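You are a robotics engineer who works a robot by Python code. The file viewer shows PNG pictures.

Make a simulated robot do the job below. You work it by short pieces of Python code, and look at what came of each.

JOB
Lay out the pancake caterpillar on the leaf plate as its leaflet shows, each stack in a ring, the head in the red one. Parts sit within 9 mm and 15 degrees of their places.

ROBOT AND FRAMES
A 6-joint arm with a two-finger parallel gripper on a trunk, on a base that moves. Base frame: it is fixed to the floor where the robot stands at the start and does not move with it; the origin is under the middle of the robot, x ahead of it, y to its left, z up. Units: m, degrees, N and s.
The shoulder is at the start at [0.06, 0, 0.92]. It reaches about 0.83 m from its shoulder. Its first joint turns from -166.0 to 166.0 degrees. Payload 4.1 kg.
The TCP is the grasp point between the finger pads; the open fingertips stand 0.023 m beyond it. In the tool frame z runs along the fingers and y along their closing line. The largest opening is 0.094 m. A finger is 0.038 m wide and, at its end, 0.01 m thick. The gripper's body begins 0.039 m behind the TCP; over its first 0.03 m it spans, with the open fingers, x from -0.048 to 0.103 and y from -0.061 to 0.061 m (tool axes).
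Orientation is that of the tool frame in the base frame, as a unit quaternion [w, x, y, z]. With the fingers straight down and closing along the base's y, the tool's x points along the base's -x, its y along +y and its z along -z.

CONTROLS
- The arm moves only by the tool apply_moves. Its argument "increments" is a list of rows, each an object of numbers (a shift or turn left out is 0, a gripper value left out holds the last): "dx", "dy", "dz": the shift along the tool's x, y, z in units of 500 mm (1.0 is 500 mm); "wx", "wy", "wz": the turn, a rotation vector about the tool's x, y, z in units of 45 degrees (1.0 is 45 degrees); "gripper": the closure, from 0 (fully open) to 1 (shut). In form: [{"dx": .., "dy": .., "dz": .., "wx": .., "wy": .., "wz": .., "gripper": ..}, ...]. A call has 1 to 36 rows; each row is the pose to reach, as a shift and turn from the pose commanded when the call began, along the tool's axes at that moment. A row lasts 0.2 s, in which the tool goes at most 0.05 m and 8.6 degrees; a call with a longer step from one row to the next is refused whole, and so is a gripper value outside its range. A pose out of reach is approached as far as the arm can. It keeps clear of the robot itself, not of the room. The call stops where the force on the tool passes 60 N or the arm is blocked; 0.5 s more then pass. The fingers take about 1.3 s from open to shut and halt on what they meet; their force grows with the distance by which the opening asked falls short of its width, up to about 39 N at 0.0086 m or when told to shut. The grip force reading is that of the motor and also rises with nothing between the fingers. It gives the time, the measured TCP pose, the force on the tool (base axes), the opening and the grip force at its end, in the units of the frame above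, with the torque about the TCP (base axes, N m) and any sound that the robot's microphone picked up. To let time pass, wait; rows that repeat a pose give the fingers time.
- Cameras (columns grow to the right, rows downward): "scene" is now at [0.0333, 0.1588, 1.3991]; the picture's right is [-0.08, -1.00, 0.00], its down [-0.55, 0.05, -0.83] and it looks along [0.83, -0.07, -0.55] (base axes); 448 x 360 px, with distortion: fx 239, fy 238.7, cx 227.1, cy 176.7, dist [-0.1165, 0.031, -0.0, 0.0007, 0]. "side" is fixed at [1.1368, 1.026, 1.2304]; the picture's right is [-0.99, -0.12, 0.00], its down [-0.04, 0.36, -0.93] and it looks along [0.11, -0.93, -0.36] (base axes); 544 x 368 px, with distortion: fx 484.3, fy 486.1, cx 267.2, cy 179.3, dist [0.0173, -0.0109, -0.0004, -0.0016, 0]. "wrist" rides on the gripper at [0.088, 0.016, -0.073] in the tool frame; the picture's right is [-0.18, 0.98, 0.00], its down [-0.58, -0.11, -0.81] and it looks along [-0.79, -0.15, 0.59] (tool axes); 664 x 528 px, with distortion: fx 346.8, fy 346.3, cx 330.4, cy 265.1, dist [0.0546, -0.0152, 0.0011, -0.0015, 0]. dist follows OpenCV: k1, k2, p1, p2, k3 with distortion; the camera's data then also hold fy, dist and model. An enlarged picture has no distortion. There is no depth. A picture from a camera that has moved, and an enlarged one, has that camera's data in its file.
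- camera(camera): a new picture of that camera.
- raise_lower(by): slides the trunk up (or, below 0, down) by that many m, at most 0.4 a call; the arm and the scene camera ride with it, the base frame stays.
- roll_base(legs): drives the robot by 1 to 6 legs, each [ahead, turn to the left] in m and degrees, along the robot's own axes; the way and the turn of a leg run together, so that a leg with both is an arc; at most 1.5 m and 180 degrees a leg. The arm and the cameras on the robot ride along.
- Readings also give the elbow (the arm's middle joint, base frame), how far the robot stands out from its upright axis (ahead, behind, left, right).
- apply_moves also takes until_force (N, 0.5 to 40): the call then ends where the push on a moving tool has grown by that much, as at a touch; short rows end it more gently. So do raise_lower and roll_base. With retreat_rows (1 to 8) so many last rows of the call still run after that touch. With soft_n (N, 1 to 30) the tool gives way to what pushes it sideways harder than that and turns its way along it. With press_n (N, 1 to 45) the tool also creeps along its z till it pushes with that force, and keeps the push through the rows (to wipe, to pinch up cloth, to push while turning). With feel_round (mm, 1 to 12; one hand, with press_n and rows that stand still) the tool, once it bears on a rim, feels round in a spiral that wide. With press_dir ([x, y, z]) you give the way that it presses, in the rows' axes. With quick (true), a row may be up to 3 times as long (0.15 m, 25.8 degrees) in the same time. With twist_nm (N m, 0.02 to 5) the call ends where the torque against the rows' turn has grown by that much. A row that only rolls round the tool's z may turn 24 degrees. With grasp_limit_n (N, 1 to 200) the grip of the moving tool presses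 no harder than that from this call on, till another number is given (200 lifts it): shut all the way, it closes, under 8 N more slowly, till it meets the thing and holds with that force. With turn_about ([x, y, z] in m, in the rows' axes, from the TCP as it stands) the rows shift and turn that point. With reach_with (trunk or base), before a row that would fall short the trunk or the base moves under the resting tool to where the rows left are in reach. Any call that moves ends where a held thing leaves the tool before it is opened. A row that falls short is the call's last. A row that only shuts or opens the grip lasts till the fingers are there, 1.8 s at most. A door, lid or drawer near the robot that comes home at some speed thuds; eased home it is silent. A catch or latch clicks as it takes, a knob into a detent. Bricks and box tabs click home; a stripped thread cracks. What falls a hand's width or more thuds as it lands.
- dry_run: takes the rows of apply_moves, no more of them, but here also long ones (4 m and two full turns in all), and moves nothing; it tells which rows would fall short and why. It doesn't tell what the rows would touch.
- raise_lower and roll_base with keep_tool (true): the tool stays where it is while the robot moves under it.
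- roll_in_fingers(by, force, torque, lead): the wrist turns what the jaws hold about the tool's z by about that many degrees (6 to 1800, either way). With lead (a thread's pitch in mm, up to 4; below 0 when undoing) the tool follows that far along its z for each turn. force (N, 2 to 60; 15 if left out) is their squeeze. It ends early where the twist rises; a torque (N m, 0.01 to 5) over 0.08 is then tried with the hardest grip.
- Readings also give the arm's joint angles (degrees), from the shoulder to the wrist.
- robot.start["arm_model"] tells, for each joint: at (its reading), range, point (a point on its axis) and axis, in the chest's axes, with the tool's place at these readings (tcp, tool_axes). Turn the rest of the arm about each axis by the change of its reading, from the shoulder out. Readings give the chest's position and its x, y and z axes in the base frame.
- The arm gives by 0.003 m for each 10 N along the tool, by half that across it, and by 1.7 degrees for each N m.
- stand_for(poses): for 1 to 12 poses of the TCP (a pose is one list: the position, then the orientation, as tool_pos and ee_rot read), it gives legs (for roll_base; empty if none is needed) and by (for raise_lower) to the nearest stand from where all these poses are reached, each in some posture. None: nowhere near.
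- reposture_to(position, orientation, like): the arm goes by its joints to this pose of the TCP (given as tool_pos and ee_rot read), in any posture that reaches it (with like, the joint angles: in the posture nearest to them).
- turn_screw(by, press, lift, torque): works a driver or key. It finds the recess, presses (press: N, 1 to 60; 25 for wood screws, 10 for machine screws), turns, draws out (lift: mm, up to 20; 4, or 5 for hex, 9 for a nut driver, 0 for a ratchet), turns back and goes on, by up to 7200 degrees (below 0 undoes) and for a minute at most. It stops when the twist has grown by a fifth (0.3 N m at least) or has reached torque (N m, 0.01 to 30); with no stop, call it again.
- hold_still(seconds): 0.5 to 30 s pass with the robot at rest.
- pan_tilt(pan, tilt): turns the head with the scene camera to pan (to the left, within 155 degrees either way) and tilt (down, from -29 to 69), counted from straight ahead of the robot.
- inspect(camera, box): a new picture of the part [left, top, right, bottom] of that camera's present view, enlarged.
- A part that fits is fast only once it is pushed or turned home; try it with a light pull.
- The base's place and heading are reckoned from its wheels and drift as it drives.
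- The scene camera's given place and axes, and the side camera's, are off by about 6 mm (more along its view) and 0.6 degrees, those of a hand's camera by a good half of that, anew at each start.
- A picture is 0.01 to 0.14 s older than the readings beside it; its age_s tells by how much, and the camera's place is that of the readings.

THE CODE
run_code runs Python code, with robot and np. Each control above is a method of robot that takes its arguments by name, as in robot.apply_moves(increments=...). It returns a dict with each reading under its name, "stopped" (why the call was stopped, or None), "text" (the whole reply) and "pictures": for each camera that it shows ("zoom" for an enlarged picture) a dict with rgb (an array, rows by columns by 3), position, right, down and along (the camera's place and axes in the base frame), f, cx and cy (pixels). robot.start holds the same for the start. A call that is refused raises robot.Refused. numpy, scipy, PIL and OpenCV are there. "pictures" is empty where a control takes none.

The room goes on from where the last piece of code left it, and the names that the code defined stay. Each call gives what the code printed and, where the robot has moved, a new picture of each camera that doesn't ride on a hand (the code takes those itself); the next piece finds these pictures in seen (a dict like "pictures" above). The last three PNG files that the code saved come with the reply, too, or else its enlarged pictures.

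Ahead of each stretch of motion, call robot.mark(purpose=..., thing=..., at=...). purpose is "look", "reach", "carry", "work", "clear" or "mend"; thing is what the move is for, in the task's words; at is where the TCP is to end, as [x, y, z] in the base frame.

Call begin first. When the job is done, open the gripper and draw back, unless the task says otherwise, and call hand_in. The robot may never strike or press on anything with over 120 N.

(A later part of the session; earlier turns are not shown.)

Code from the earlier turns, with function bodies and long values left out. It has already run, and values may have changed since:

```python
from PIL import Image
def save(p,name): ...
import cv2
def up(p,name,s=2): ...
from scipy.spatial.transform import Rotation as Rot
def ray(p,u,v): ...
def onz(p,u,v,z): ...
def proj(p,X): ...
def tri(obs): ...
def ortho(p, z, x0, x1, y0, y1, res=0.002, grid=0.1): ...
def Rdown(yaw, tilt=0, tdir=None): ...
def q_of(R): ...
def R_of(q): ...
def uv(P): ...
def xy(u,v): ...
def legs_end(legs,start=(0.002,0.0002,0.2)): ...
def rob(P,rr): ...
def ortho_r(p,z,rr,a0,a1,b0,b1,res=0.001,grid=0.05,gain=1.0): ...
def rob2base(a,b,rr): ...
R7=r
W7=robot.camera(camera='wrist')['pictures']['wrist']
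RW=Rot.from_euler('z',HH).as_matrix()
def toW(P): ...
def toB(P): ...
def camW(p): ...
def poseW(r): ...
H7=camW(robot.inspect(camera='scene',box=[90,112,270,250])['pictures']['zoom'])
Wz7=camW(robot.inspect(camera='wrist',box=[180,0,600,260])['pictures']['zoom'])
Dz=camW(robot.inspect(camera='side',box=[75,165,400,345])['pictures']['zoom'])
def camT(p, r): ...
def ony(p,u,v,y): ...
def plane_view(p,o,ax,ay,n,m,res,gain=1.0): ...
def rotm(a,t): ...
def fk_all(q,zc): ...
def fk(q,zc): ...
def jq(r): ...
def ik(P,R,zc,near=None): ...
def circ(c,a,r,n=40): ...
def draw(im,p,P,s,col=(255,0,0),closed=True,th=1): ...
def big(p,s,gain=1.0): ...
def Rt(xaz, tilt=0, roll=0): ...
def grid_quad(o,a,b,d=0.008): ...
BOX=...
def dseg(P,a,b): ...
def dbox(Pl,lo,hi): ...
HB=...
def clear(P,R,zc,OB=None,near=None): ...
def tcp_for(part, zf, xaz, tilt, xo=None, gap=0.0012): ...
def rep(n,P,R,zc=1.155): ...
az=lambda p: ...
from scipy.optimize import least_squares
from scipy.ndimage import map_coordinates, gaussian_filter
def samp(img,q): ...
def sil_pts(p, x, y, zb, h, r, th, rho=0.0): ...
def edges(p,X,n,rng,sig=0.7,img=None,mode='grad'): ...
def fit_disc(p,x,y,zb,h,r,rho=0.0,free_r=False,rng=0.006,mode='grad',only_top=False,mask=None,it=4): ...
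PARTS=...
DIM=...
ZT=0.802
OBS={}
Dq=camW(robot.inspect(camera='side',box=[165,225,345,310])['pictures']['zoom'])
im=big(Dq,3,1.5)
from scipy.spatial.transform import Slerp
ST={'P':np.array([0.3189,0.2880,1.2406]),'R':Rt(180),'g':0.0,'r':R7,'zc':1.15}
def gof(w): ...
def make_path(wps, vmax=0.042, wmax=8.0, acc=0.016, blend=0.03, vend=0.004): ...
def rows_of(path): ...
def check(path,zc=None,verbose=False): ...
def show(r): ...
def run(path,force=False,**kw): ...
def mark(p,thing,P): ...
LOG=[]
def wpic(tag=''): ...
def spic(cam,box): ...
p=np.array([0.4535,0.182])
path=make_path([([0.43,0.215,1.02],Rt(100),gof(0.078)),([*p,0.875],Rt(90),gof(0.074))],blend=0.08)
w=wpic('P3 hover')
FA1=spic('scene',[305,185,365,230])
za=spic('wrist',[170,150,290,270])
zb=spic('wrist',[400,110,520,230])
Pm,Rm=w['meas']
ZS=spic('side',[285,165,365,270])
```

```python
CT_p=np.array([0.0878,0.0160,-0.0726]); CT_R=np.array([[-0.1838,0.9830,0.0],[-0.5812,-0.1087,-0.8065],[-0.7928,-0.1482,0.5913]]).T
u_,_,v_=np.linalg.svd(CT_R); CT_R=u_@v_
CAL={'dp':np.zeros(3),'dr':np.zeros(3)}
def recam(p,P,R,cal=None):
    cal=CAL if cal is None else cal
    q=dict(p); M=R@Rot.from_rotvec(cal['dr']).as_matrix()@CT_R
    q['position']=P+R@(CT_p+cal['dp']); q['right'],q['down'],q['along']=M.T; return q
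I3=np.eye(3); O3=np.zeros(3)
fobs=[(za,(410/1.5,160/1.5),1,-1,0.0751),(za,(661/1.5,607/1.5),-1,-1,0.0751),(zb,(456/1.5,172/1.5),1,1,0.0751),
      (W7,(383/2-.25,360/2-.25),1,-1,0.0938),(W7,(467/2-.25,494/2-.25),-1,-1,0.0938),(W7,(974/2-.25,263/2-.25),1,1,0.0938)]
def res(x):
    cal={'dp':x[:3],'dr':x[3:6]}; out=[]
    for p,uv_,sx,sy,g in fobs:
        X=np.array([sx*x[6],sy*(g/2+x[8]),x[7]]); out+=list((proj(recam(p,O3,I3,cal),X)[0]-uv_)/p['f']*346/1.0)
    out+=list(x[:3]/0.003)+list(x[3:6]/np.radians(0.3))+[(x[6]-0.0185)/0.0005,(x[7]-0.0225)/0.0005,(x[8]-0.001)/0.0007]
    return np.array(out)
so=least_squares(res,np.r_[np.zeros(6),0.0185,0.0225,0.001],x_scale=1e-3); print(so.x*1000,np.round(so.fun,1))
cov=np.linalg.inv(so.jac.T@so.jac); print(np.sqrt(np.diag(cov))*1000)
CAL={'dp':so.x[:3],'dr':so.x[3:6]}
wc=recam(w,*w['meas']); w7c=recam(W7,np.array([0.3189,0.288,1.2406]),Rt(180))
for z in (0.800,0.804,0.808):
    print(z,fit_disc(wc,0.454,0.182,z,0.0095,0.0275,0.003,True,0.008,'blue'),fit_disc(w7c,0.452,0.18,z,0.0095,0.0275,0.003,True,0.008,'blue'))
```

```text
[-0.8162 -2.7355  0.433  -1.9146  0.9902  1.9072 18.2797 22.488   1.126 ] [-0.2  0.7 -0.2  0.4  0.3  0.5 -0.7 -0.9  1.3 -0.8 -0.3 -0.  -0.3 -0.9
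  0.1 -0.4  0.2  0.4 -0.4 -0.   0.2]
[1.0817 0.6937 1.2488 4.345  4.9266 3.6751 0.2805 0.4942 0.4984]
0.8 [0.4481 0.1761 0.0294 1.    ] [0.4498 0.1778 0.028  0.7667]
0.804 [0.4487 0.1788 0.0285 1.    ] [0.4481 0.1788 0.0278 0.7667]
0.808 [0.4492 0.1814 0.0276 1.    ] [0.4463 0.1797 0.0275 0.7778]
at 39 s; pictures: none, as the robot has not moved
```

```python
tg=np.array([0.449-0.0005,0.181-0.001])
g=ST['g']
path=make_path([([*tg,0.852],None),([*tg,0.838],None)],blend=0.01,vmax=0.02)
path+=[(np.array([*tg,z]),ST['R'],g) for z in np.arange(0.8368,0.8195,-0.0012)]
mark('reach','pancake',[*tg,0.829])
r=run(path,until_force=3); print(ST['P'],fk(jq(r),ST['zc'])[0])
w=wpic('P3 touch'); up(w,'a.png',2); ZS=spic('side',[285,205,365,270]); up(ZS,'b.png',2)
```

```text
rows 18 | leaflet arm 0.044 hand 0.046 | box 0.164 wall 0.312 | stretch 0.455 J7max 115 J6min 21 jump 2
time: 43.0
tool_pos: [1.1431, 0.2735, 0.8276]
ee_rot: [0.001, 0.977, 0.214, 0.0]
wrist_force: [-0.5, -0.2, 0.8]
moment: [-0.04, -0.02, -0.02]
finger_gap: 0.0751
grasp_force: 0.2
joint angles: [-24.9, 53.6, 0.0, 105.2, 0.0, 21.2, 115.0]
elbow: [1.0231, 0.3719, 1.3078]
joints allow a turn about the tool's z of: [50.0, -280.0]
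trunk travel left (down, up): [-0.58, 0.01]
robot x, y, heading: [0.79, 0.6061, -64.8]
stands out: [0.503, 0.259, 0.297, 0.268]
chest position: [0.7911, 0.6048, 1.1495]
chest axes: [[0.421, -0.9071, 0.0], [0.9071, 0.421, -0.0001], [0.0001, 0.0, 1.0]]
head pan, tilt: [-5.0, 58.0]
stops so far: 1
stopped in row 14: the force on the tool changed by as much as was asked; the commanded pose now lies on the row's line, as far along as the tool got
t 43.0 P [0.4488 0.1798 0.8276] err [0. 0. 0.] [0. 0. 0.] F [-0.  -0.5  0.8] gap 0.0751 grip 0.2 q [-24.9  53.6 105.2   0.   21.2 115. ] zc 1.1495 stopped stopped in row 14: the force on the tool changed by as much as was asked; the commanded pose now lies on the row's line, as far along as the tool got {"joints allow a turn about the tool's z of": [50.0, -280.0], 'stopped in row 14': "the force on the tool changed by as much as was asked; the commanded pose now lies on the row's line, as far along as the tool got"}
[0.4488 0.1798 0.8276] [0.4485 0.1802 0.8277]
at 43 s; pictures: scene, side, a.png, b.png
```

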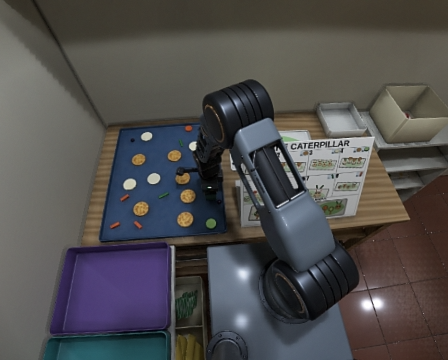

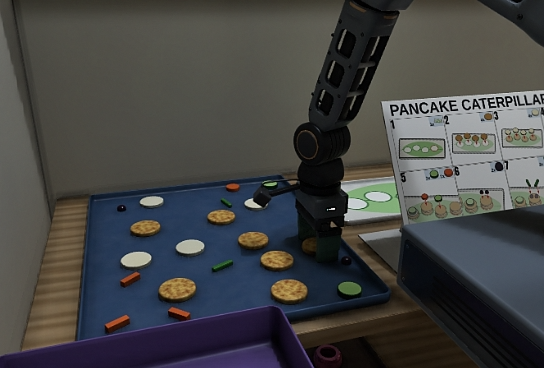

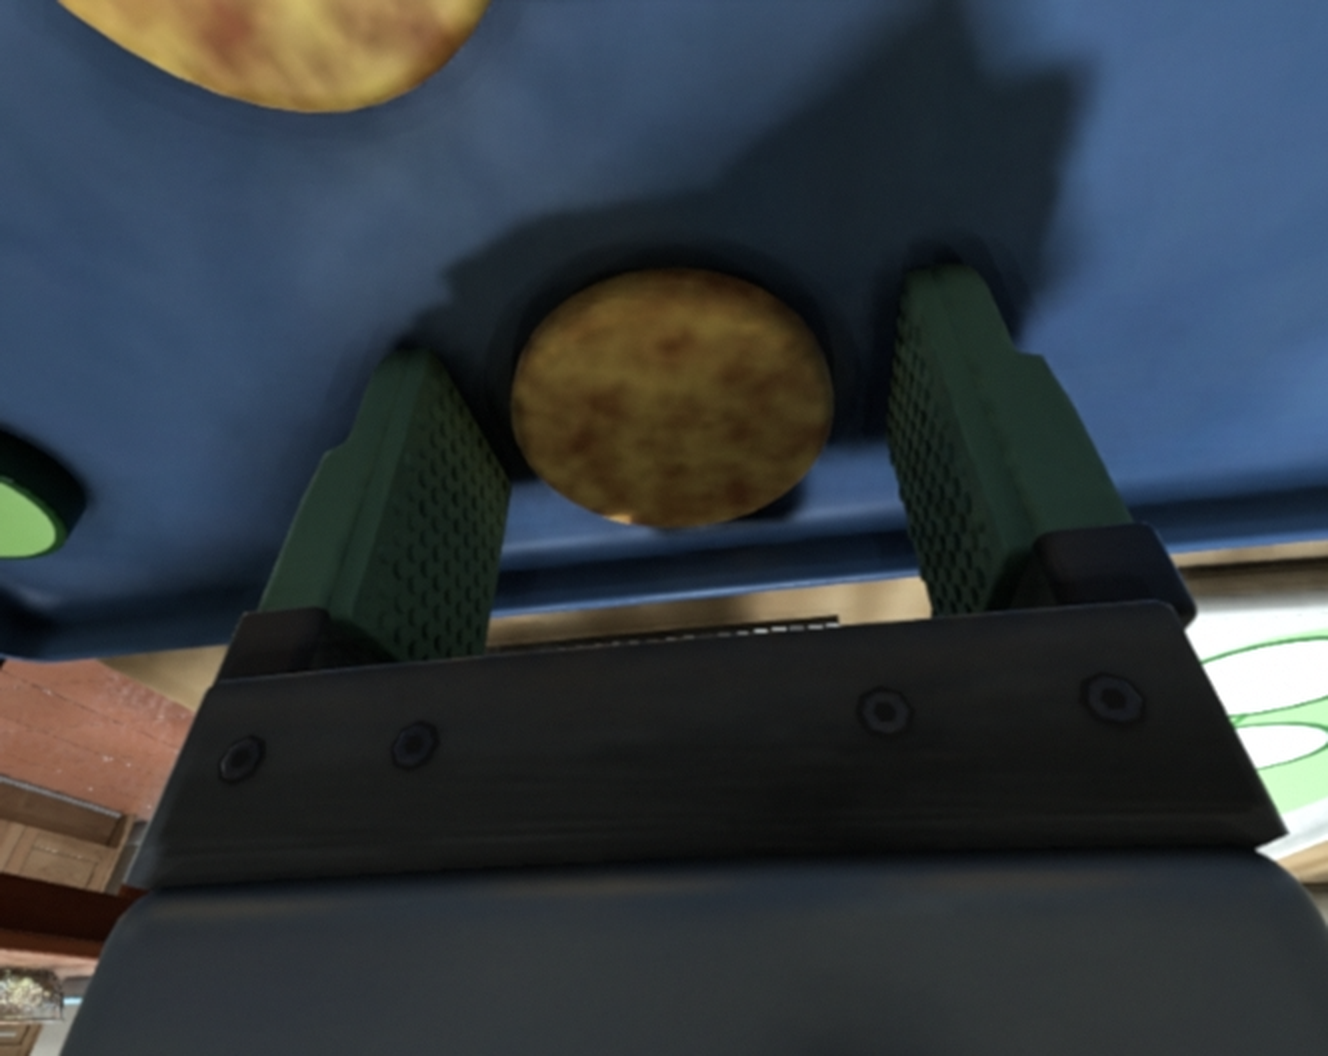

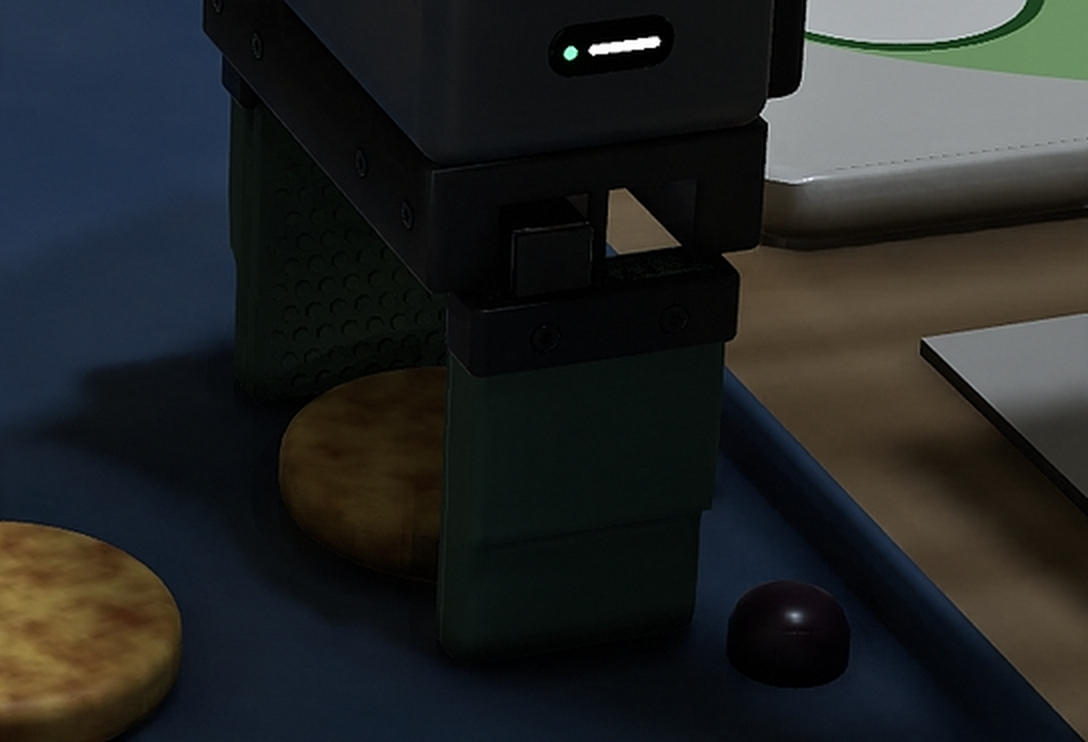

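```python
ZT=0.8046
wc=recam(w,*w['meas'])
print('P3 at touch',[fit_disc(wc,0.449,0.181,ZT,h,0.0275,0.003,True,0.005,'blue') for h in (0.009,0.011)])
def fit_ring(p,x,y,z,r=0.029,free_r=True,rng=0.008,mask=None,it=4):
    th=np.linspace(0,2*np.pi,120,endpoint=False); n=np.stack([np.cos(th),np.sin(th),0*th],1); img=gaussian_filter(p['rgb'].astype(float),(1.0,1.0,0))
    for k in range(it):
        X=np.array([x,y,z])+r*n; off,ok,g=edges(p,X,n,max(rng*0.65**k,0.003),img=img,mode='dark')
        ok&=g>60
        if mask is not None: ok&=mask(X)
        if ok.sum()<8: return None
        A=np.c_[n[ok,:2],np.ones(ok.sum())] if free_r else n[ok,:2]
        so=least_squares(lambda d:A@d-off[ok],np.zeros(A.shape[1]),loss='cauchy',f_scale=0.0005)
        x+=so.x[0]; y+=so.x[1]
        if free_r: r+=so.x[2]
    return np.array([x,y,r,np.mean(np.abs(so.fun)<0.0006)*ok.mean()])
for z in (0.802,0.806): print('ring1',z,fit_ring(w7c,0.604,0.028,z))
def grip_rows(P,R): return [(P,R,ST['g']),(P,R,1.0),(P,R,1.0)]
def from_state(P,R,g,f):
    sv=dict(ST); ST.update(P=np.array(P),R=R,g=g)
    try: return f()
    finally: ST.update(sv)
Pg=np.array([0.4488,0.180,ZT+0.023+0.001]); Rg=Rt(90)
mark('reach','pancake',Pg)
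r=run(grip_rows(Pg,Rg),grasp_limit_n=8)
if 0.045<r['finger_gap']<0.06:
    w=wpic('P3 gripped')
    mark('carry','pancake',[0.605,0.027,0.829])
    r=run(make_path([(Pg+[0,0,0.055],None),([0.585,0.14,0.895],None),([0.605,0.027,0.868],None)],blend=0.05))
    w=wpic('ring1 hover'); up(w,'a.png',2); ZS=spic('side',[300,140,410,235]); up(ZS,'b.png',2)
```

```text
P3 at touch [array([0.4475, 0.1786, 0.0286, 0.9667]), array([0.4477, 0.18  , 0.0275, 0.9889])]
ring1 0.802 [0.6098 0.0247 0.0304 0.6667]
ring1 0.806 [0.6069 0.0269 0.0302 0.675 ]
rows 3 | leaflet arm 0.044 hand 0.049 | box 0.165 wall 0.314 | stretch 0.452 J7max 115 J6min 21 jump 0
t 46.0 P [0.4494 0.1805 0.8288] err [0.6 0.5 0.2] [-0.1 -0.1 -0.3] F [ 0.7 -0.7 -0.3] gap 0.0547 grip 8.2 q [-25.   53.5 105.3  -0.1  21.3 114.7] zc 1.1495 stopped None {'mean force': [0.0, 0.19, 0.25], "joints allow a turn about the tool's z of": [60.0, -280.0]}
rows 10 | leaflet arm 0.044 hand 0.040 | box 0.166 wall 0.158 | stretch 0.556 J7max 115 J6min 22 jump 9
t 48.5 P [0.6038 0.0272 0.8674] err [-1.2  0.2 -0.6] [-0.1 -0.1 -0.3] F [-0.   1.3 -0.7] gap 0.0547 grip 8.3 q [-3.  61.2 76.3 -0.1 42.5 92.7] zc 1.1495 stopped None {"joints allow a turn about the tool's z of": [80.0, -260.0]}
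at 48 s; pictures: scene, side, a.png, b.png
```

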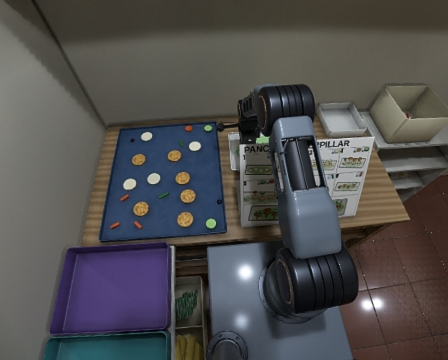

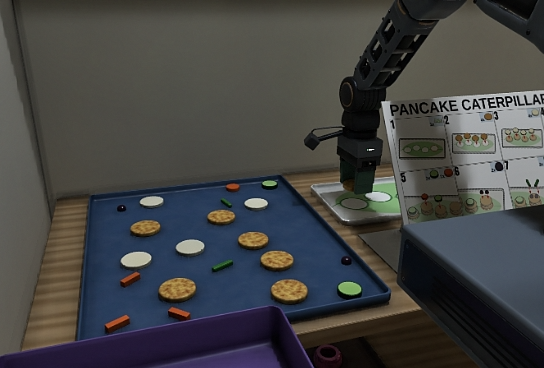

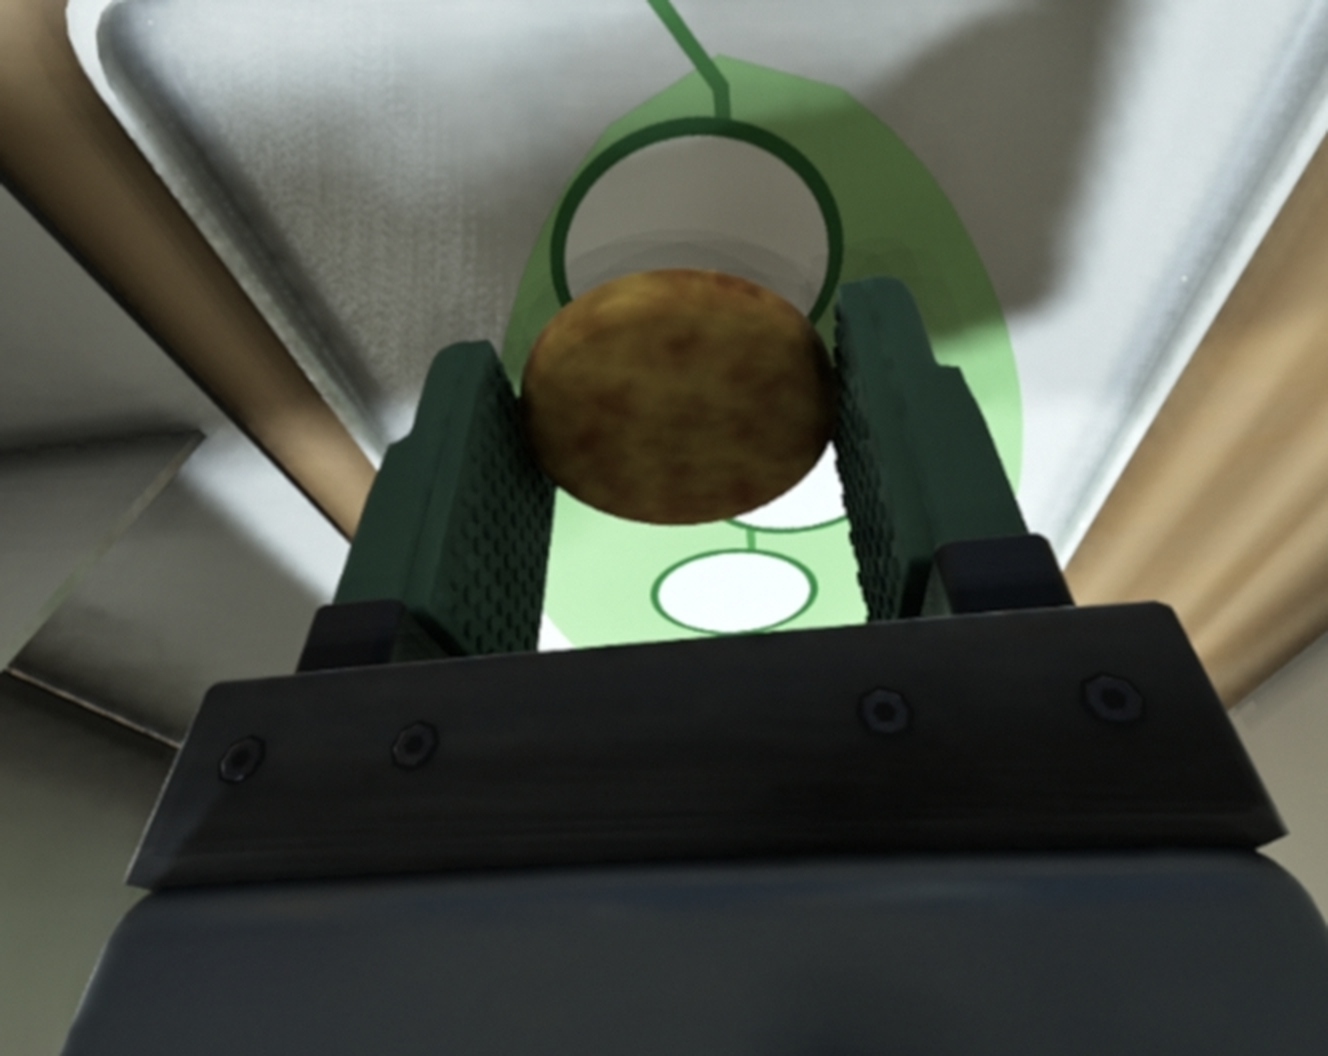

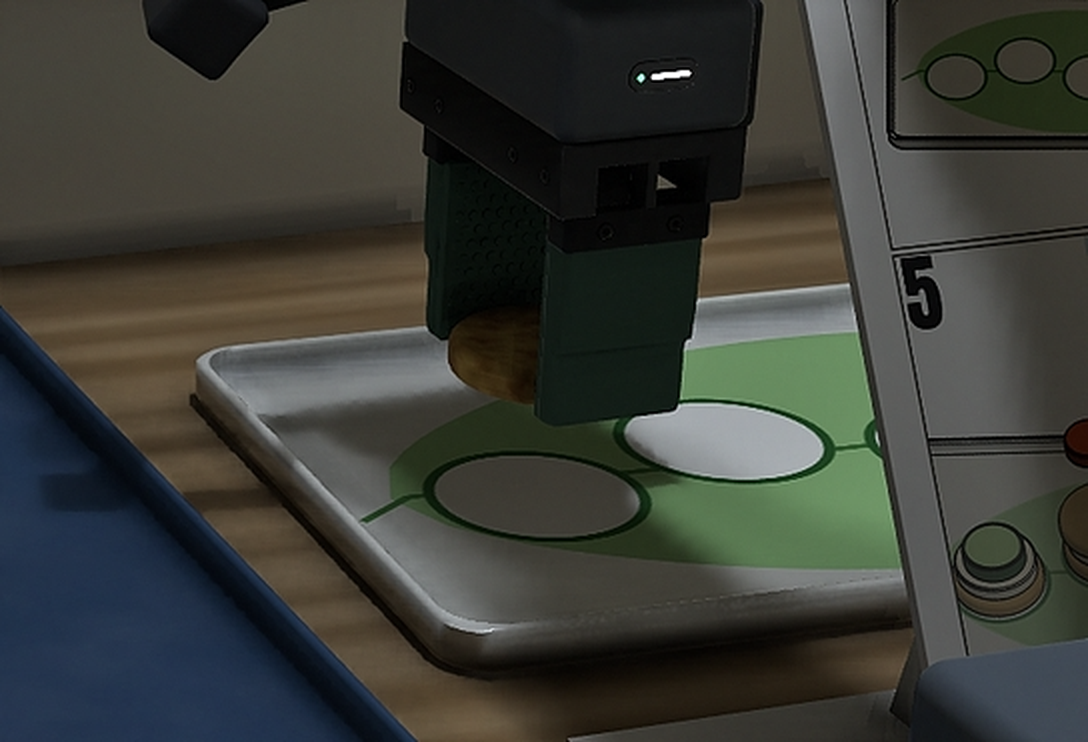

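```python
def hand_mask_fn(p,gap,held=None):
    # True where a world point is not hidden by the hand
    t=recam(p,O3,I3); H,W_=p['rgb'].shape[:2]; m=np.zeros((H,W_),np.uint8)
    def hull(X): cv2.fillConvexPoly(m,cv2.convexHull(np.round(np.clip(proj(t,X),-5000,5000)).astype(np.int32)),1)
    for s in (-1,1):
        hull(np.array([[x,s*(gap/2+y),z] for x in (-0.019,0.019) for y in (0,0.0115) for z in (0.023,-0.03)]))
        hull(np.array([[x,s*(gap/2+y),z] for x in (-0.019,0.019) for y in (0,0.0145) for z in (0.001,-0.03)]))
    hull(np.array([[x,y,z] for x in (-0.025,0.025) for y in (-0.06,0.055) for z in (-0.0385,-0.06)]))
    if held is not None:
        c,r_,h=held; hull(np.vstack([circ(np.array(c),np.array([0,0,1.]),r_),circ(np.array(c)-[0,0,h],np.array([0,0,1.]),r_)]))
    m=cv2.dilate(m,np.ones((9,9),np.uint8))
    def f(X):
        q=np.round(proj(p,X)).astype(int); ins=(q[:,0]>=0)&(q[:,0]<W_)&(q[:,1]>=0)&(q[:,1]<H)
        out=np.zeros(len(X),bool); out[ins]=m[q[ins,1],q[ins,0]]==0; return out
    return f
def wcam(w): return recam(w,*w['cmd'])
wc=wcam(w); Pc=w['cmd'][0]; mk=hand_mask_fn(wc,0.055,([0,0,0.024],0.028,0.011))
for z in (0.801,0.8046,0.808):
    print(z,fit_ring(wc,0.607,0.026,z,0.030,mask=mk),fit_ring(wc,0.603,-0.108,z,0.030,mask=mk,rng=0.012),fit_ring(wc,0.622,-0.04,z,0.030,False,mask=mk,rng=0.01))
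mk0=hand_mask_fn(wc,0.055)
f=fit_disc(wc,Pc[0],Pc[1],Pc[2]-0.024,0.011,0.0275,0.003,False,0.004,mask=mk0); print('in hand',f,f[:2]-Pc[:2])
Image.fromarray(ortho(wc,0.8046,0.50,0.73,-0.2,0.11,0.00025,0.02)).save('a.png')
```

```text
0.801 [0.6089 0.0216 0.031  0.5   ] [ 0.6028 -0.1188  0.0308  0.6833] None
0.8046 [0.6092 0.024  0.0302 0.5   ] [ 0.6032 -0.1127  0.03    0.6833] [ 0.6284 -0.0453  0.03    0.1333]
0.808 [0.6094 0.0263 0.0295 0.5   ] [ 0.6036 -0.1071  0.0293  0.6833] [ 0.6284 -0.0405  0.03    0.1333]
in hand [0.6048 0.0265 0.0275 0.6556] [-0.0002 -0.0005]
at 48 s; pictures: a.png
```

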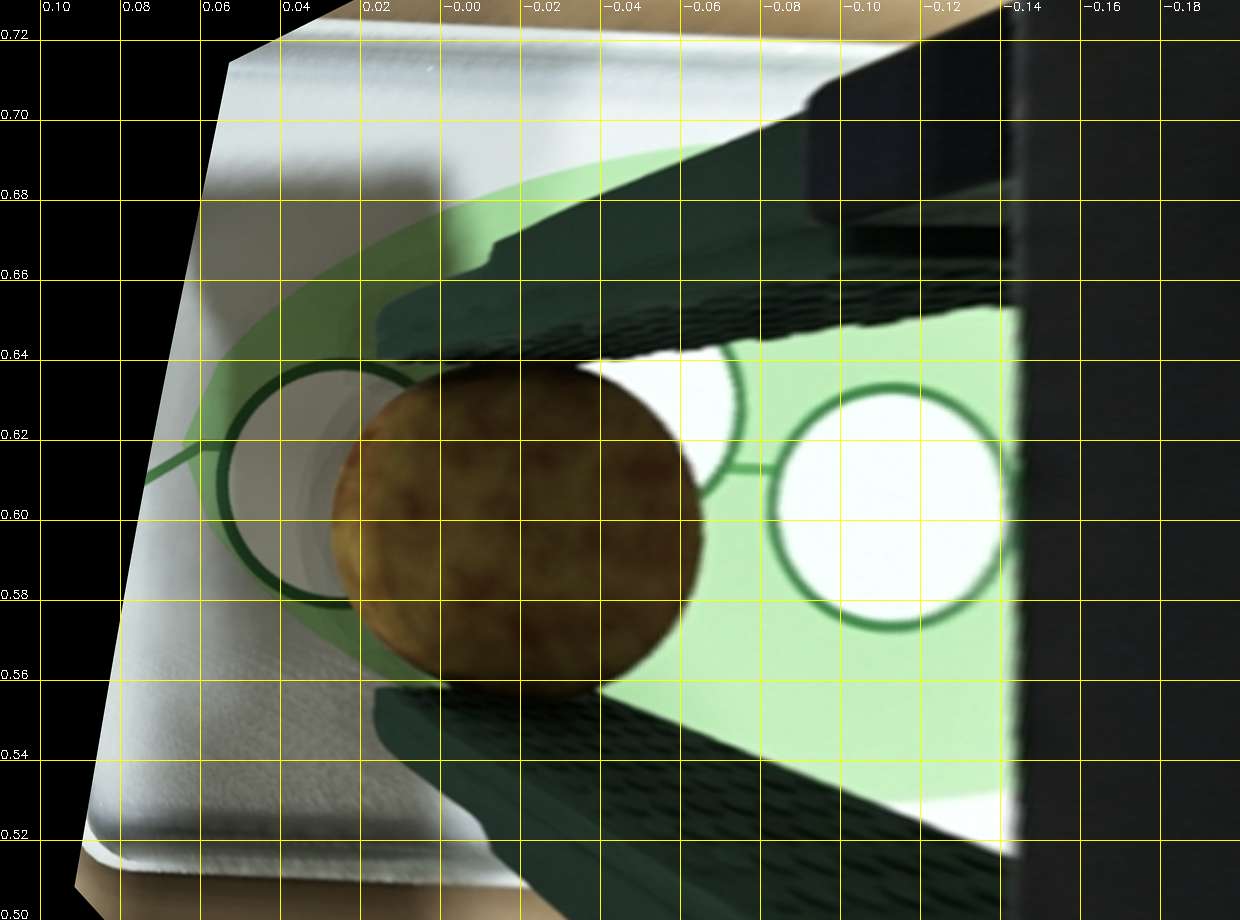

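```python
tg=np.array([0.6094,0.0245]); g=ST['g']
path=make_path([([*tg,0.848],None),([*tg,0.8345],None)],blend=0.01,vmax=0.02)
path+=[(np.array([*tg,z]),ST['R'],g) for z in np.arange(0.8333,0.823,-0.0012)]
mark('carry','pancake',[*tg,0.8286])
Rkeep=ST['R']
r=run(path,until_force=2.5); print(ST['P'],fk(jq(r),ST['zc'])[0])
w=wpic('ring1 down'); up(w,'a.png',2); ZS=spic('side',[315,165,395,225]); up(ZS,'b.png',2)
```

```text
rows 12 | leaflet arm 0.042 hand 0.067 | box 0.381 wall 0.154 | stretch 0.570 J7max 93 J6min 41 jump 2
time: 51.9
tool_pos: [1.0707, 0.0634, 0.828]
ee_rot: [0.001, 0.976, 0.218, -0.001]
wrist_force: [-0.3, -0.7, 0.6]
moment: [-0.03, 0.02, -0.01]
finger_gap: 0.0547
grasp_force: 8.1
joint angles: [-2.8, 67.3, 0.0, 71.8, -0.1, 40.9, 92.5]
elbow: [0.9563, 0.2823, 1.2377]
joints allow a turn about the tool's z of: [80.0, -260.0]
trunk travel left (down, up): [-0.58, 0.01]
robot x, y, heading: [0.79, 0.6061, -64.8]
stands out: [0.657, 0.259, 0.277, 0.268]
chest position: [0.7911, 0.6048, 1.1495]
chest axes: [[0.421, -0.9071, 0.0], [0.9071, 0.421, -0.0001], [0.0001, 0.0, 1.0]]
head pan, tilt: [-5.0, 58.0]
stops so far: 1
stopped in row 11: the force on the tool changed by as much as was asked; the commanded pose now lies on the row's line, as far along as the tool got
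t 51.9 P [0.6089 0.0257 0.828 ] err [0. 0. 0.] [0. 0. 0.] F [ 0.5 -0.6  0.6] gap 0.0547 grip 8.1 q [-2.8 67.3 71.8 -0.1 40.9 92.5] zc 1.1495 stopped stopped in row 11: the force on the tool changed by as much as was asked; the commanded pose now lies on the row's line, as far along as the tool got {"joints allow a turn about the tool's z of": [80.0, -260.0], 'stopped in row 11': "the force on the tool changed by as much as was asked; the commanded pose now lies on the row's line, as far along as the tool got"}
[0.6089 0.0257 0.828 ] [0.6092 0.0265 0.8287]
at 52 s; pictures: scene, side, a.png, b.png
```

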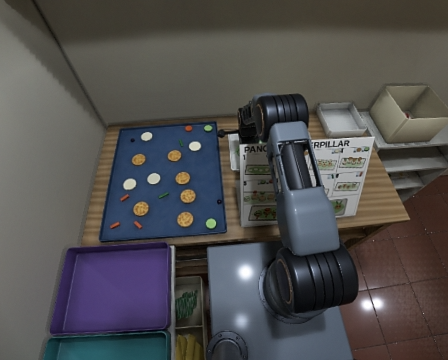

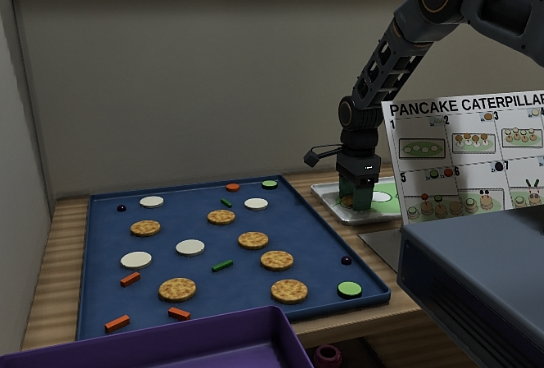

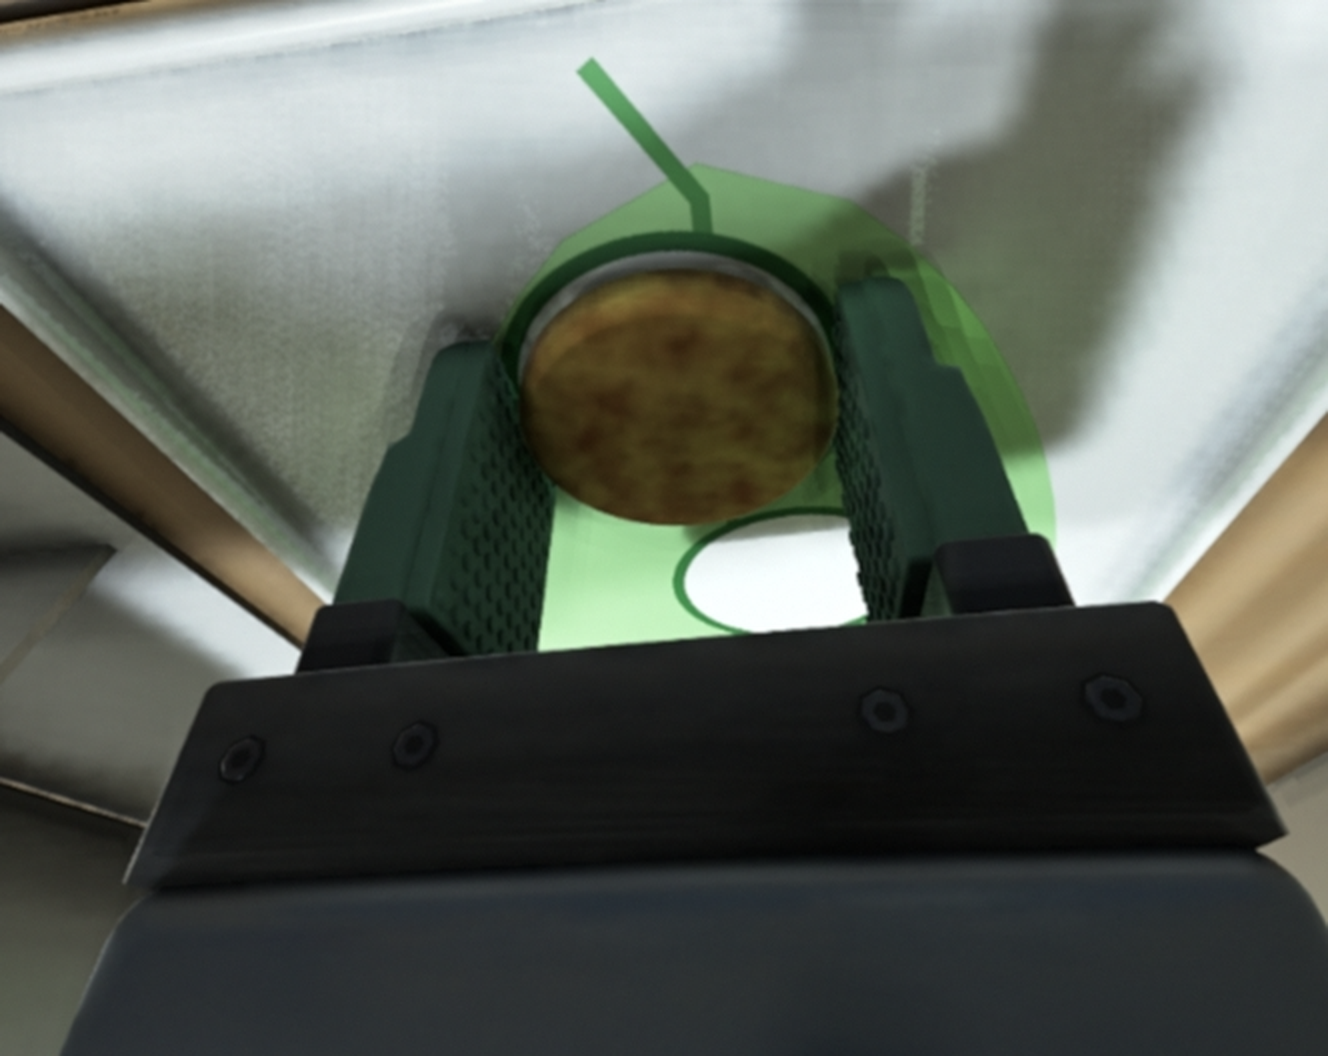

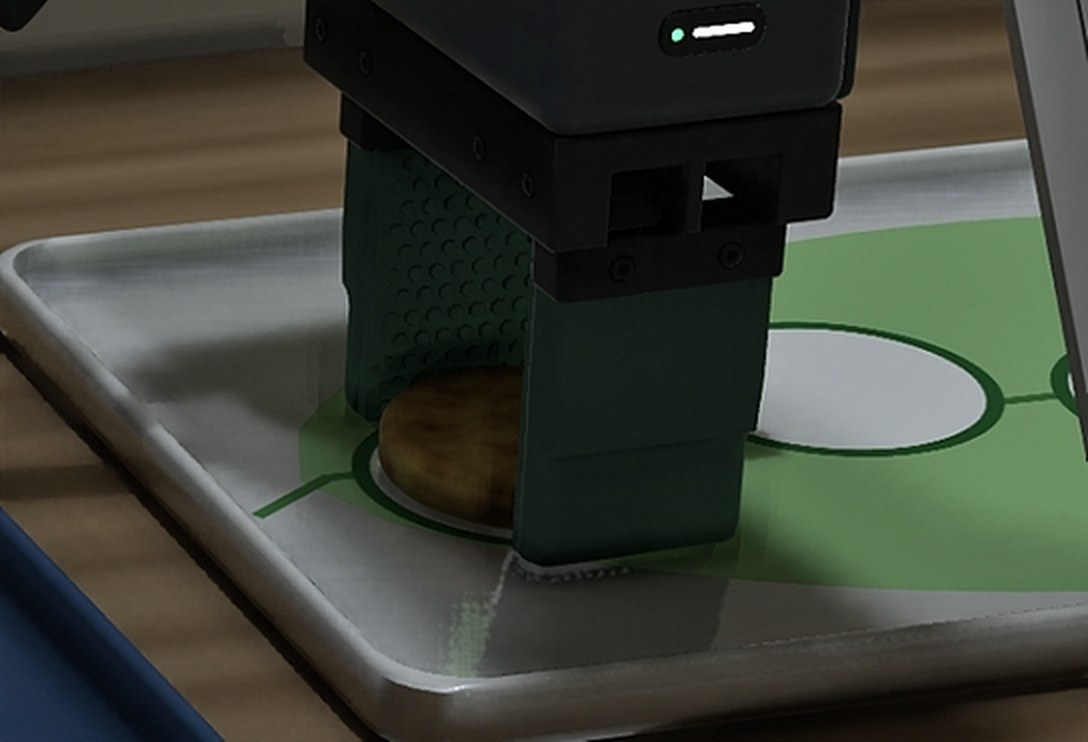

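```python
ST['P']=np.array([0.6094,0.0250,0.8282]); ST['R']=Rkeep@Rot.from_rotvec([-0.05,-0.05,-0.25],degrees=True).as_matrix()
ZP=0.8043
DIM={'P':(0.0103,0.0275,0.003),'B':(0.006,0.025,0.0005),'C':(0.009,0.018,0.0005),'K':(0.008,0.015,0.0005),'G':(0.013,0.009,0.004)}
w7z=recam(Wz7,np.array([0.3189,0.288,1.2406]),Rt(180))
REF={}
for k,(x,y) in PARTS.items():
    if k[0] in 'PBK':
        h,r_,rho=DIM[k[0]]; f=fit_disc(w7z,x-0.003,y-0.004,ZT,h,r_,rho,True,0.008,'blue')
        if f is not None and f[3]>0.6: REF[k]=f
        print(k,f)
def refine_cam(p,ref,d0,prior=(0.012,1.5)):
    obs=[]
    for k,f0 in ref.items():
        h,r_,rho=DIM[k[0]]; f=fit_disc(p,f0[0]+d0[0],f0[1]+d0[1],ZT,h,r_,rho,False,0.008,'blue')
        if f is not None and f[3]>0.45: obs.append((k,np.array([f0[0],f0[1],ZT+h/2]),proj(p,[f[0],f[1],ZT+h/2])[0]))
    def mk(x): return adj(p,x)
    def res(x): 
        q=mk(x); return np.r_[np.concatenate([(onz(q,*o[2],o[1][2])-o[1])[:2]/0.0007 for o in obs]),x[:3]/prior[0],x[3:]/np.radians(prior[1])]
    so=least_squares(res,np.zeros(6),loss='soft_l1',x_scale=1e-3); print([o[0] for o in obs],np.round(so.x[:3]*1000,1),np.round(np.degrees(so.x[3:]),2),np.round(so.fun[:-6]*0.7,1))
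    return so.x
def adj(p,x):
    q=dict(p); M=Rot.from_rotvec(x[3:]).as_matrix(); q['position']=p['position']+x[:3]
    for k in ('right','down','along'): q[k]=M@p[k]
    return q
XH=refine_cam(H7,REF,(0.006,0.005)); XS=refine_cam(Dz,REF,(0.007,-0.008))
Hn=adj(spic('scene',[95,115,230,245]),XH); Dn=adj(spic('side',[75,165,400,345]),XS)
for k,(x,y) in PARTS.items():
    if k=='P3': continue
    h,r_,rho=DIM[k[0]]; md='blue' if k[0] in 'PBK' else 'grad'
    print(k,fit_disc(Hn,x-0.002,y-0.004,ZT,h,r_,rho,False,0.006,md),fit_disc(Dn,x-0.002,y-0.004,ZT,h,r_,rho,False,0.006,md))
Image.fromarray(ortho(Hn,0.812,0.24,0.83,0.08,0.66,0.0005,0.02)).save('a.png')
```

```text
P1 None
P2 [0.4223 0.2646 0.0275 0.9222]
P3 [0.4481 0.179  0.0274 0.8556]
P4 [0.5023 0.2835 0.0276 0.8333]
P5 [0.6151 0.3185 0.0275 0.7444]
P6 None
P7 [0.6101 0.4671 0.0275 0.7111]
B1 [0.6597 0.2329 0.0255 0.7778]
B2 [0.5117 0.3974 0.0253 0.9222]
B3 [0.4951 0.4914 0.0254 0.8556]
B4 [0.7372 0.4456 0.0256 0.7556]
K [0.7651 0.2587 0.0142 0.5556]
['P2', 'P3', 'P4', 'P5', 'P7', 'B1', 'B2', 'B3'] [-9.6  0.6  0.7] [-0.13 -0.17 -0.52] [ 0.2 -0.1 -0.1  0.1  0.  -0.2  0.3  0.  -0.3  0.  -0.2 -0.  -0.   0.1
  0.1  0. ]
['P2', 'P3', 'P4', 'P5', 'P7', 'B1', 'B2', 'B3'] [-18.8   2.7   2.9] [-0.19 -0.01  0.61] [-0.2 -0.  -0.   0.1 -0.3  0.1 -0.7  0.4 -0.8  0.3  0.8 -0.3  0.8 -0.3
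  0.7 -0.3]
P1 [0.331  0.2751 0.0275 0.7444] [0.3311 0.2749 0.0275 0.5778]
P2 [0.4223 0.2646 0.0275 0.6778] [0.422  0.2645 0.0275 0.6667]
P4 [0.5021 0.2835 0.0275 0.7111] [0.5018 0.2838 0.0275 0.6556]
P5 [0.6149 0.3183 0.0275 0.5333] [0.6145 0.3187 0.0275 0.6778]
P6 [0.3855 0.4362 0.0275 0.7222] [0.3848 0.4359 0.0275 0.6667]
P7 [0.6099 0.4673 0.0275 0.6778] [0.6092 0.4673 0.0275 0.5444]
B1 [0.6593 0.2332 0.025  0.6222] [0.6607 0.2324 0.025  0.3889]
B2 [0.5114 0.3976 0.025  0.6778] [0.5124 0.397  0.025  0.4222]
B3 [0.4951 0.4915 0.025  0.7222] [0.496 0.491 0.025 0.5  ]
B4 [0.7367 0.4458 0.025  0.6111] [0.7373 0.4453 0.025  0.4444]
C1 [0.3102 0.1859 0.018  0.4   ] [0.307  0.1858 0.018  0.5889]
C2 [0.7629 0.172  0.018  0.3444] [0.7539 0.1726 0.018  0.5556]
K [0.7682 0.2599 0.015  0.3222] [0.7655 0.2588 0.015  0.6   ]
G1 [0.3873 0.1506 0.009  0.5444] [0.3877 0.1512 0.009  0.5   ]
G2 [0.7184 0.5063 0.009  0.4111] [0.7174 0.5084 0.009  0.3444]
at 52 s; pictures: a.png
```

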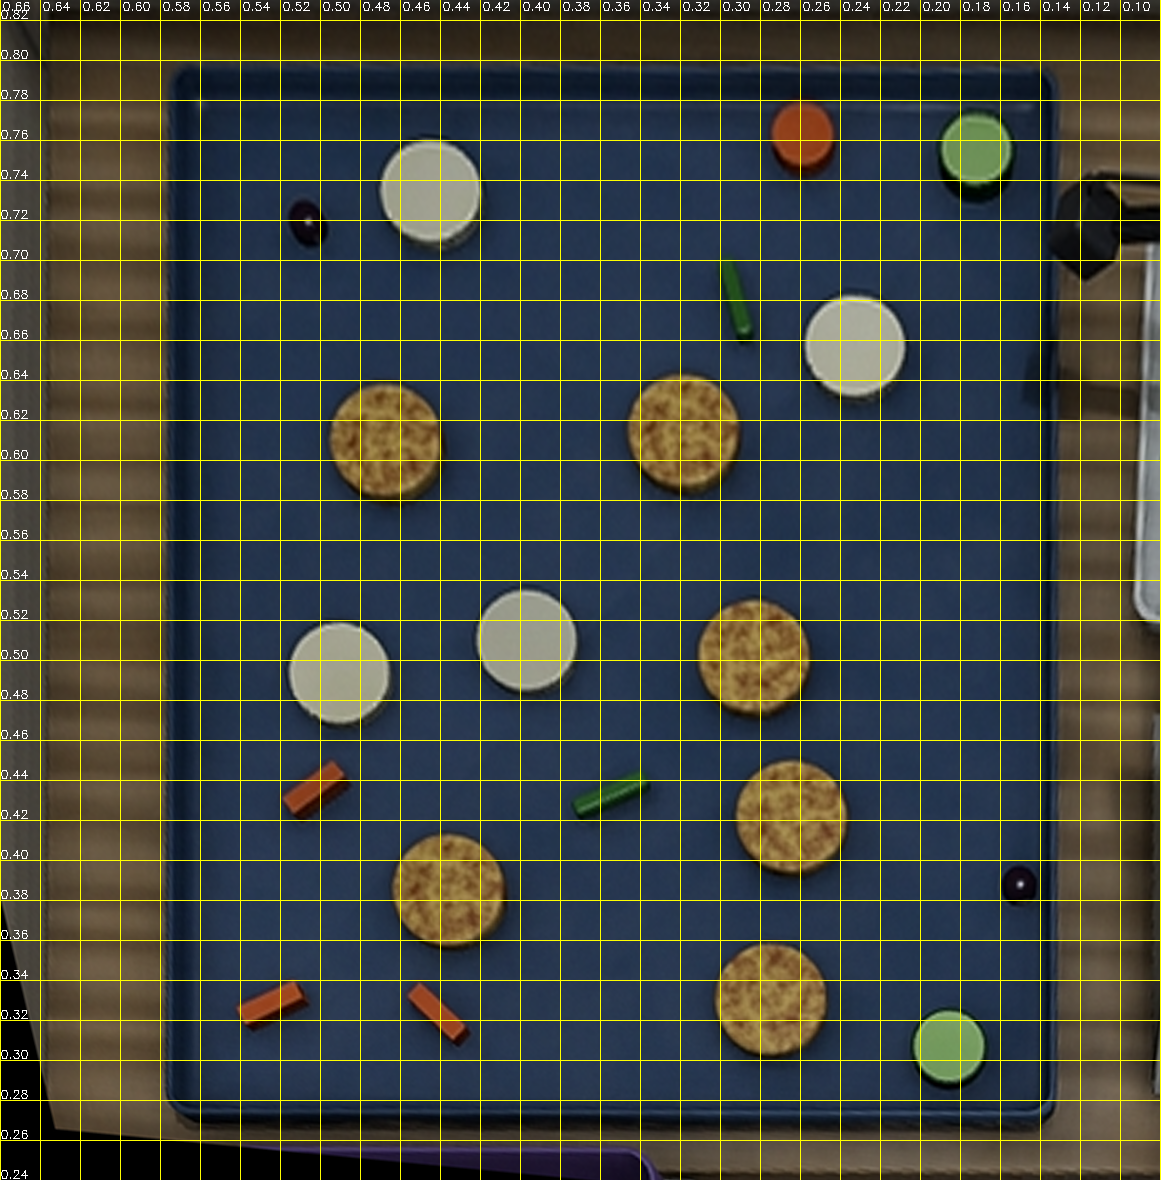

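```python
POS={'P1':(0.331,0.275),'P2':(0.4222,0.2646),'P4':(0.502,0.2836),'P5':(0.615,0.3185),'P6':(0.385,0.436),'P7':(0.610,0.467),'B1':(0.66,0.233),'B2':(0.512,0.3974),'B3':(0.495,0.4914),'B4':(0.737,0.4456),'C1':(0.3075,0.186),'C2':(0.755,0.1725),'K':(0.765,0.259),'G1':(0.3875,0.151),'G2':(0.7175,0.507)}
POS={k:np.array(v) for k,v in POS.items()}
STICK={'A1':(np.array([0.4325,0.354]),-72.0),'A2':(np.array([0.680,0.292]),12.5),'L1':(np.array([0.435,0.502]),-55.0),'L2':(np.array([0.327,0.524]),-64.0),'L3':(np.array([0.323,0.441]),44.0)}
RING=[np.array(a) for a in ((0.6092,0.0245),(0.6284,-0.0445),(0.6032,-0.112),(0.622,-0.180))]
NAME={'P':'pancake','B':'banana slice','C':'cucumber slice','K':'carrot slice','G':'berry','A':'green antenna stick','L':'carrot leg stick'}
TRAYO=np.zeros(2)
def tray_pts(skip):
    out=[]
    for k,p in POS.items():
        if k==skip: continue
        h,r_,_=DIM[k[0]]
        for z in (ZT+0.001,ZT+h): out.append(circ(np.array([*p,z]),np.array([0,0,1.]),r_,60))
    for k,(p,a) in STICK.items():
        if k==skip: continue
        d=np.array([np.cos(np.radians(a)),np.sin(np.radians(a)),0]); n=np.array([-d[1],d[0],0])
        for z in (ZT+0.001,ZT+0.009): out.append(grid_quad(np.array([*p,z])-0.02*d-0.005*n,0.04*d,0.01*n,0.003))
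    x0,x1,y0,y1=0.277+TRAYO[0],0.785+TRAYO[0],0.137+TRAYO[1],0.571+TRAYO[1]
    for z in (0.806,0.811,0.817):
        for o,a in (([x0,y0],[x1-x0,0]),([x0,y1],[x1-x0,0]),([x0,y0],[0,y1-y0]),([x1,y0],[0,y1-y0])):
            out.append(np.array([*o,z])+np.linspace(0,1,200)[:,None]*np.array([*a,0]))
    return np.vstack(out)
def finger_clear(P,R,gap,OB):
    Pl=(OB-P)@R; d=[]
    for s in (-1,1):
        for th,z1 in ((0.011,0.023),(0.0145,0.002)):
            ys=sorted([s*gap/2,s*(gap/2+th)]); d.append(dbox(Pl,[-0.019,ys[0],-0.039],[0.019,ys[1],z1]))
    return min(d),min(dbox(Pl,*b) for b in HB[1:])
def release(width):
    mark('clear',NAME[HELD['k'][0]],ST['P'])
    return run([(ST['P'],ST['R'],gof(width)),(ST['P'],ST['R'],gof(width))])
HELD={'k':'P3'}
def reach_path(Pg,Rg,width,via=(),lift=0.05,down=0.05,updir=None,dndir=None,wfirst=None):
    g=gof(width); updir=np.array([0,0,1.]) if updir is None else updir; dndir=np.array([0,0,1.]) if dndir is None else dndir
    wps=[(ST['P']+lift*updir,None,None)]+[(v[0],v[1],g) for v in via]+[(Pg+down*dndir,Rg,g),(Pg,Rg,g)]
    return make_path(wps,blend=0.035)
def lin_via(A,RA,B,RB,pts):
    # orientations for via points by share of the way
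    Q=[np.array(A)]+[np.array(p,float) for p in pts]+[np.array(B)]; L=np.r_[0,np.cumsum(np.linalg.norm(np.diff(Q,axis=0),axis=1))]
    S=Slerp([0,1],Rot.from_matrix([RA,RB])); return [(Q[i+1],S(L[i+1]/L[-1]).as_matrix()) for i in range(len(pts))]
def pick(k,xaz=90,tilt=0,width=None,via=(),gapz=0.0015,xo=None,close=True,lift=0.05,down=0.05,hover=0.0):
    p=POS[k] if k in POS else STICK[k][0]; Pg,Rg=tcp_for(p,ZT,xaz,tilt,xo,gapz)
    width=2*DIM[k[0]][1]+0.015 if width is None else width
    print(k,'finger/body room',np.round(finger_clear(Pg,Rg,width+0.001,tray_pts(k)),4))
    v=lin_via(ST['P']+[0,0,lift],ST['R'],Pg+[0,0,down],Rg,via)
    path=reach_path(Pg+[0,0,hover],Rg,width,v,lift,down-hover if hover<down else 0.01)
    if close and not hover: path+=[(Pg,Rg,path[-1][2]),(Pg,Rg,1.0),(Pg,Rg,1.0)]
    mark('reach',NAME[k[0]],Pg); r=run(path,grasp_limit_n=8); HELD['k']=k; HELD['tilt']=tilt; HELD['xaz']=xaz
    return r
def seat(k,show_=None):
    # part's bottom centre in tool axes, from the hand camera, while it still lies on the tray
    w=wpic(k+' gripped'); wc=wcam(w); h,r_,rho=DIM[k[0]]; p=POS[k]
    f=fit_disc(wc,p[0],p[1],ZT,h,r_,rho,False,0.006,'blue' if k[0] in 'PBK' else 'grad',mask=hand_mask_fn(wc,ST['r']['finger_gap']))
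    HELD['c']=ST['R'].T@(np.array([f[0],f[1],ZT])-ST['P']); print('seat',k,f,'moved',np.round((f[:2]-p)*1000,1),'tool',np.round(HELD['c']*1000,1))
    if show_:
        im=big(wc,2,1.3); X,_,_=sil_pts(wc,f[0],f[1],ZT,h,r_,np.linspace(0,6.283,90),rho); draw(im,wc,X,2); Image.fromarray(im).save(show_)
    return f
def place_pose(xy_,z,xaz=90):
    R=Rt(xaz,HELD['tilt']); return np.array([xy_[0],xy_[1],z])-R@HELD['c'],R
def carry(xy_,z,xaz=90,via=(),lift=0.05,down=0.05,hover=0.0):
    Pp,Rp=place_pose(xy_,z,xaz); v=lin_via(ST['P']+[0,0,lift],ST['R'],Pp+[0,0,down],Rp,via)
    path=make_path([(ST['P']+[0,0,lift],None,None)]+[(a,b,None) for a,b in v]+[(Pp+[0,0,down],Rp,None),(Pp+[0,0,hover],Rp,None)],blend=0.035,vend=0.002)
    if not hover: path+=[path[-1]]*2
    mark('carry',NAME[HELD['k'][0]],Pp); r=run(path); POS.pop(HELD['k'],None); STICK.pop(HELD['k'],None); return r
release(0.070)
r=pick('P4',via=[[0.595,0.13,0.885]])
f=seat('P4','a.png')
```

```text
rows 2 | leaflet arm 0.045 hand 0.068 | box 0.381 wall 0.153 | stretch 0.568 J7max 92 J6min 41 jump 0
t 52.8 P [0.6105 0.0263 0.8275] err [ 1.1  1.3 -0.7] [-0.  -0.1 -0. ] F [ 0.7  1.5 -0.1] gap 0.07 grip 0.0 q [-2.7 67.3 71.9 -0.1 40.8 92.4] zc 1.1495 stopped None {'mean force': [0.01, 0.12, 0.17], "joints allow a turn about the tool's z of": [80.0, -260.0]}
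P4 finger/body room [0.0058 0.0532]
rows 15 | leaflet arm 0.051 hand 0.070 | box 0.193 wall 0.153 | stretch 0.565 J7max 123 J6min 36 jump 4
t 57.7 P [0.5013 0.2849 0.8294] err [-0.7  1.3  0.3] [ 0.1 -0.1  0.1] F [-0.2 -1.4  0.4] gap 0.0547 grip 9.1 q [-32.8  63.6  79.8   0.1  36.7 122.7] zc 1.1495 stopped None {'mean force': [-0.02, -0.05, 0.3], "joints allow a turn about the tool's z of": [50.0, -290.0]}
seat P4 [0.5019 0.2839 0.0275 0.6667] moved [-0.1  0.3] tool [ 0.3 -0.1 24.5]
at 58 s; pictures: scene, side, a.png
```

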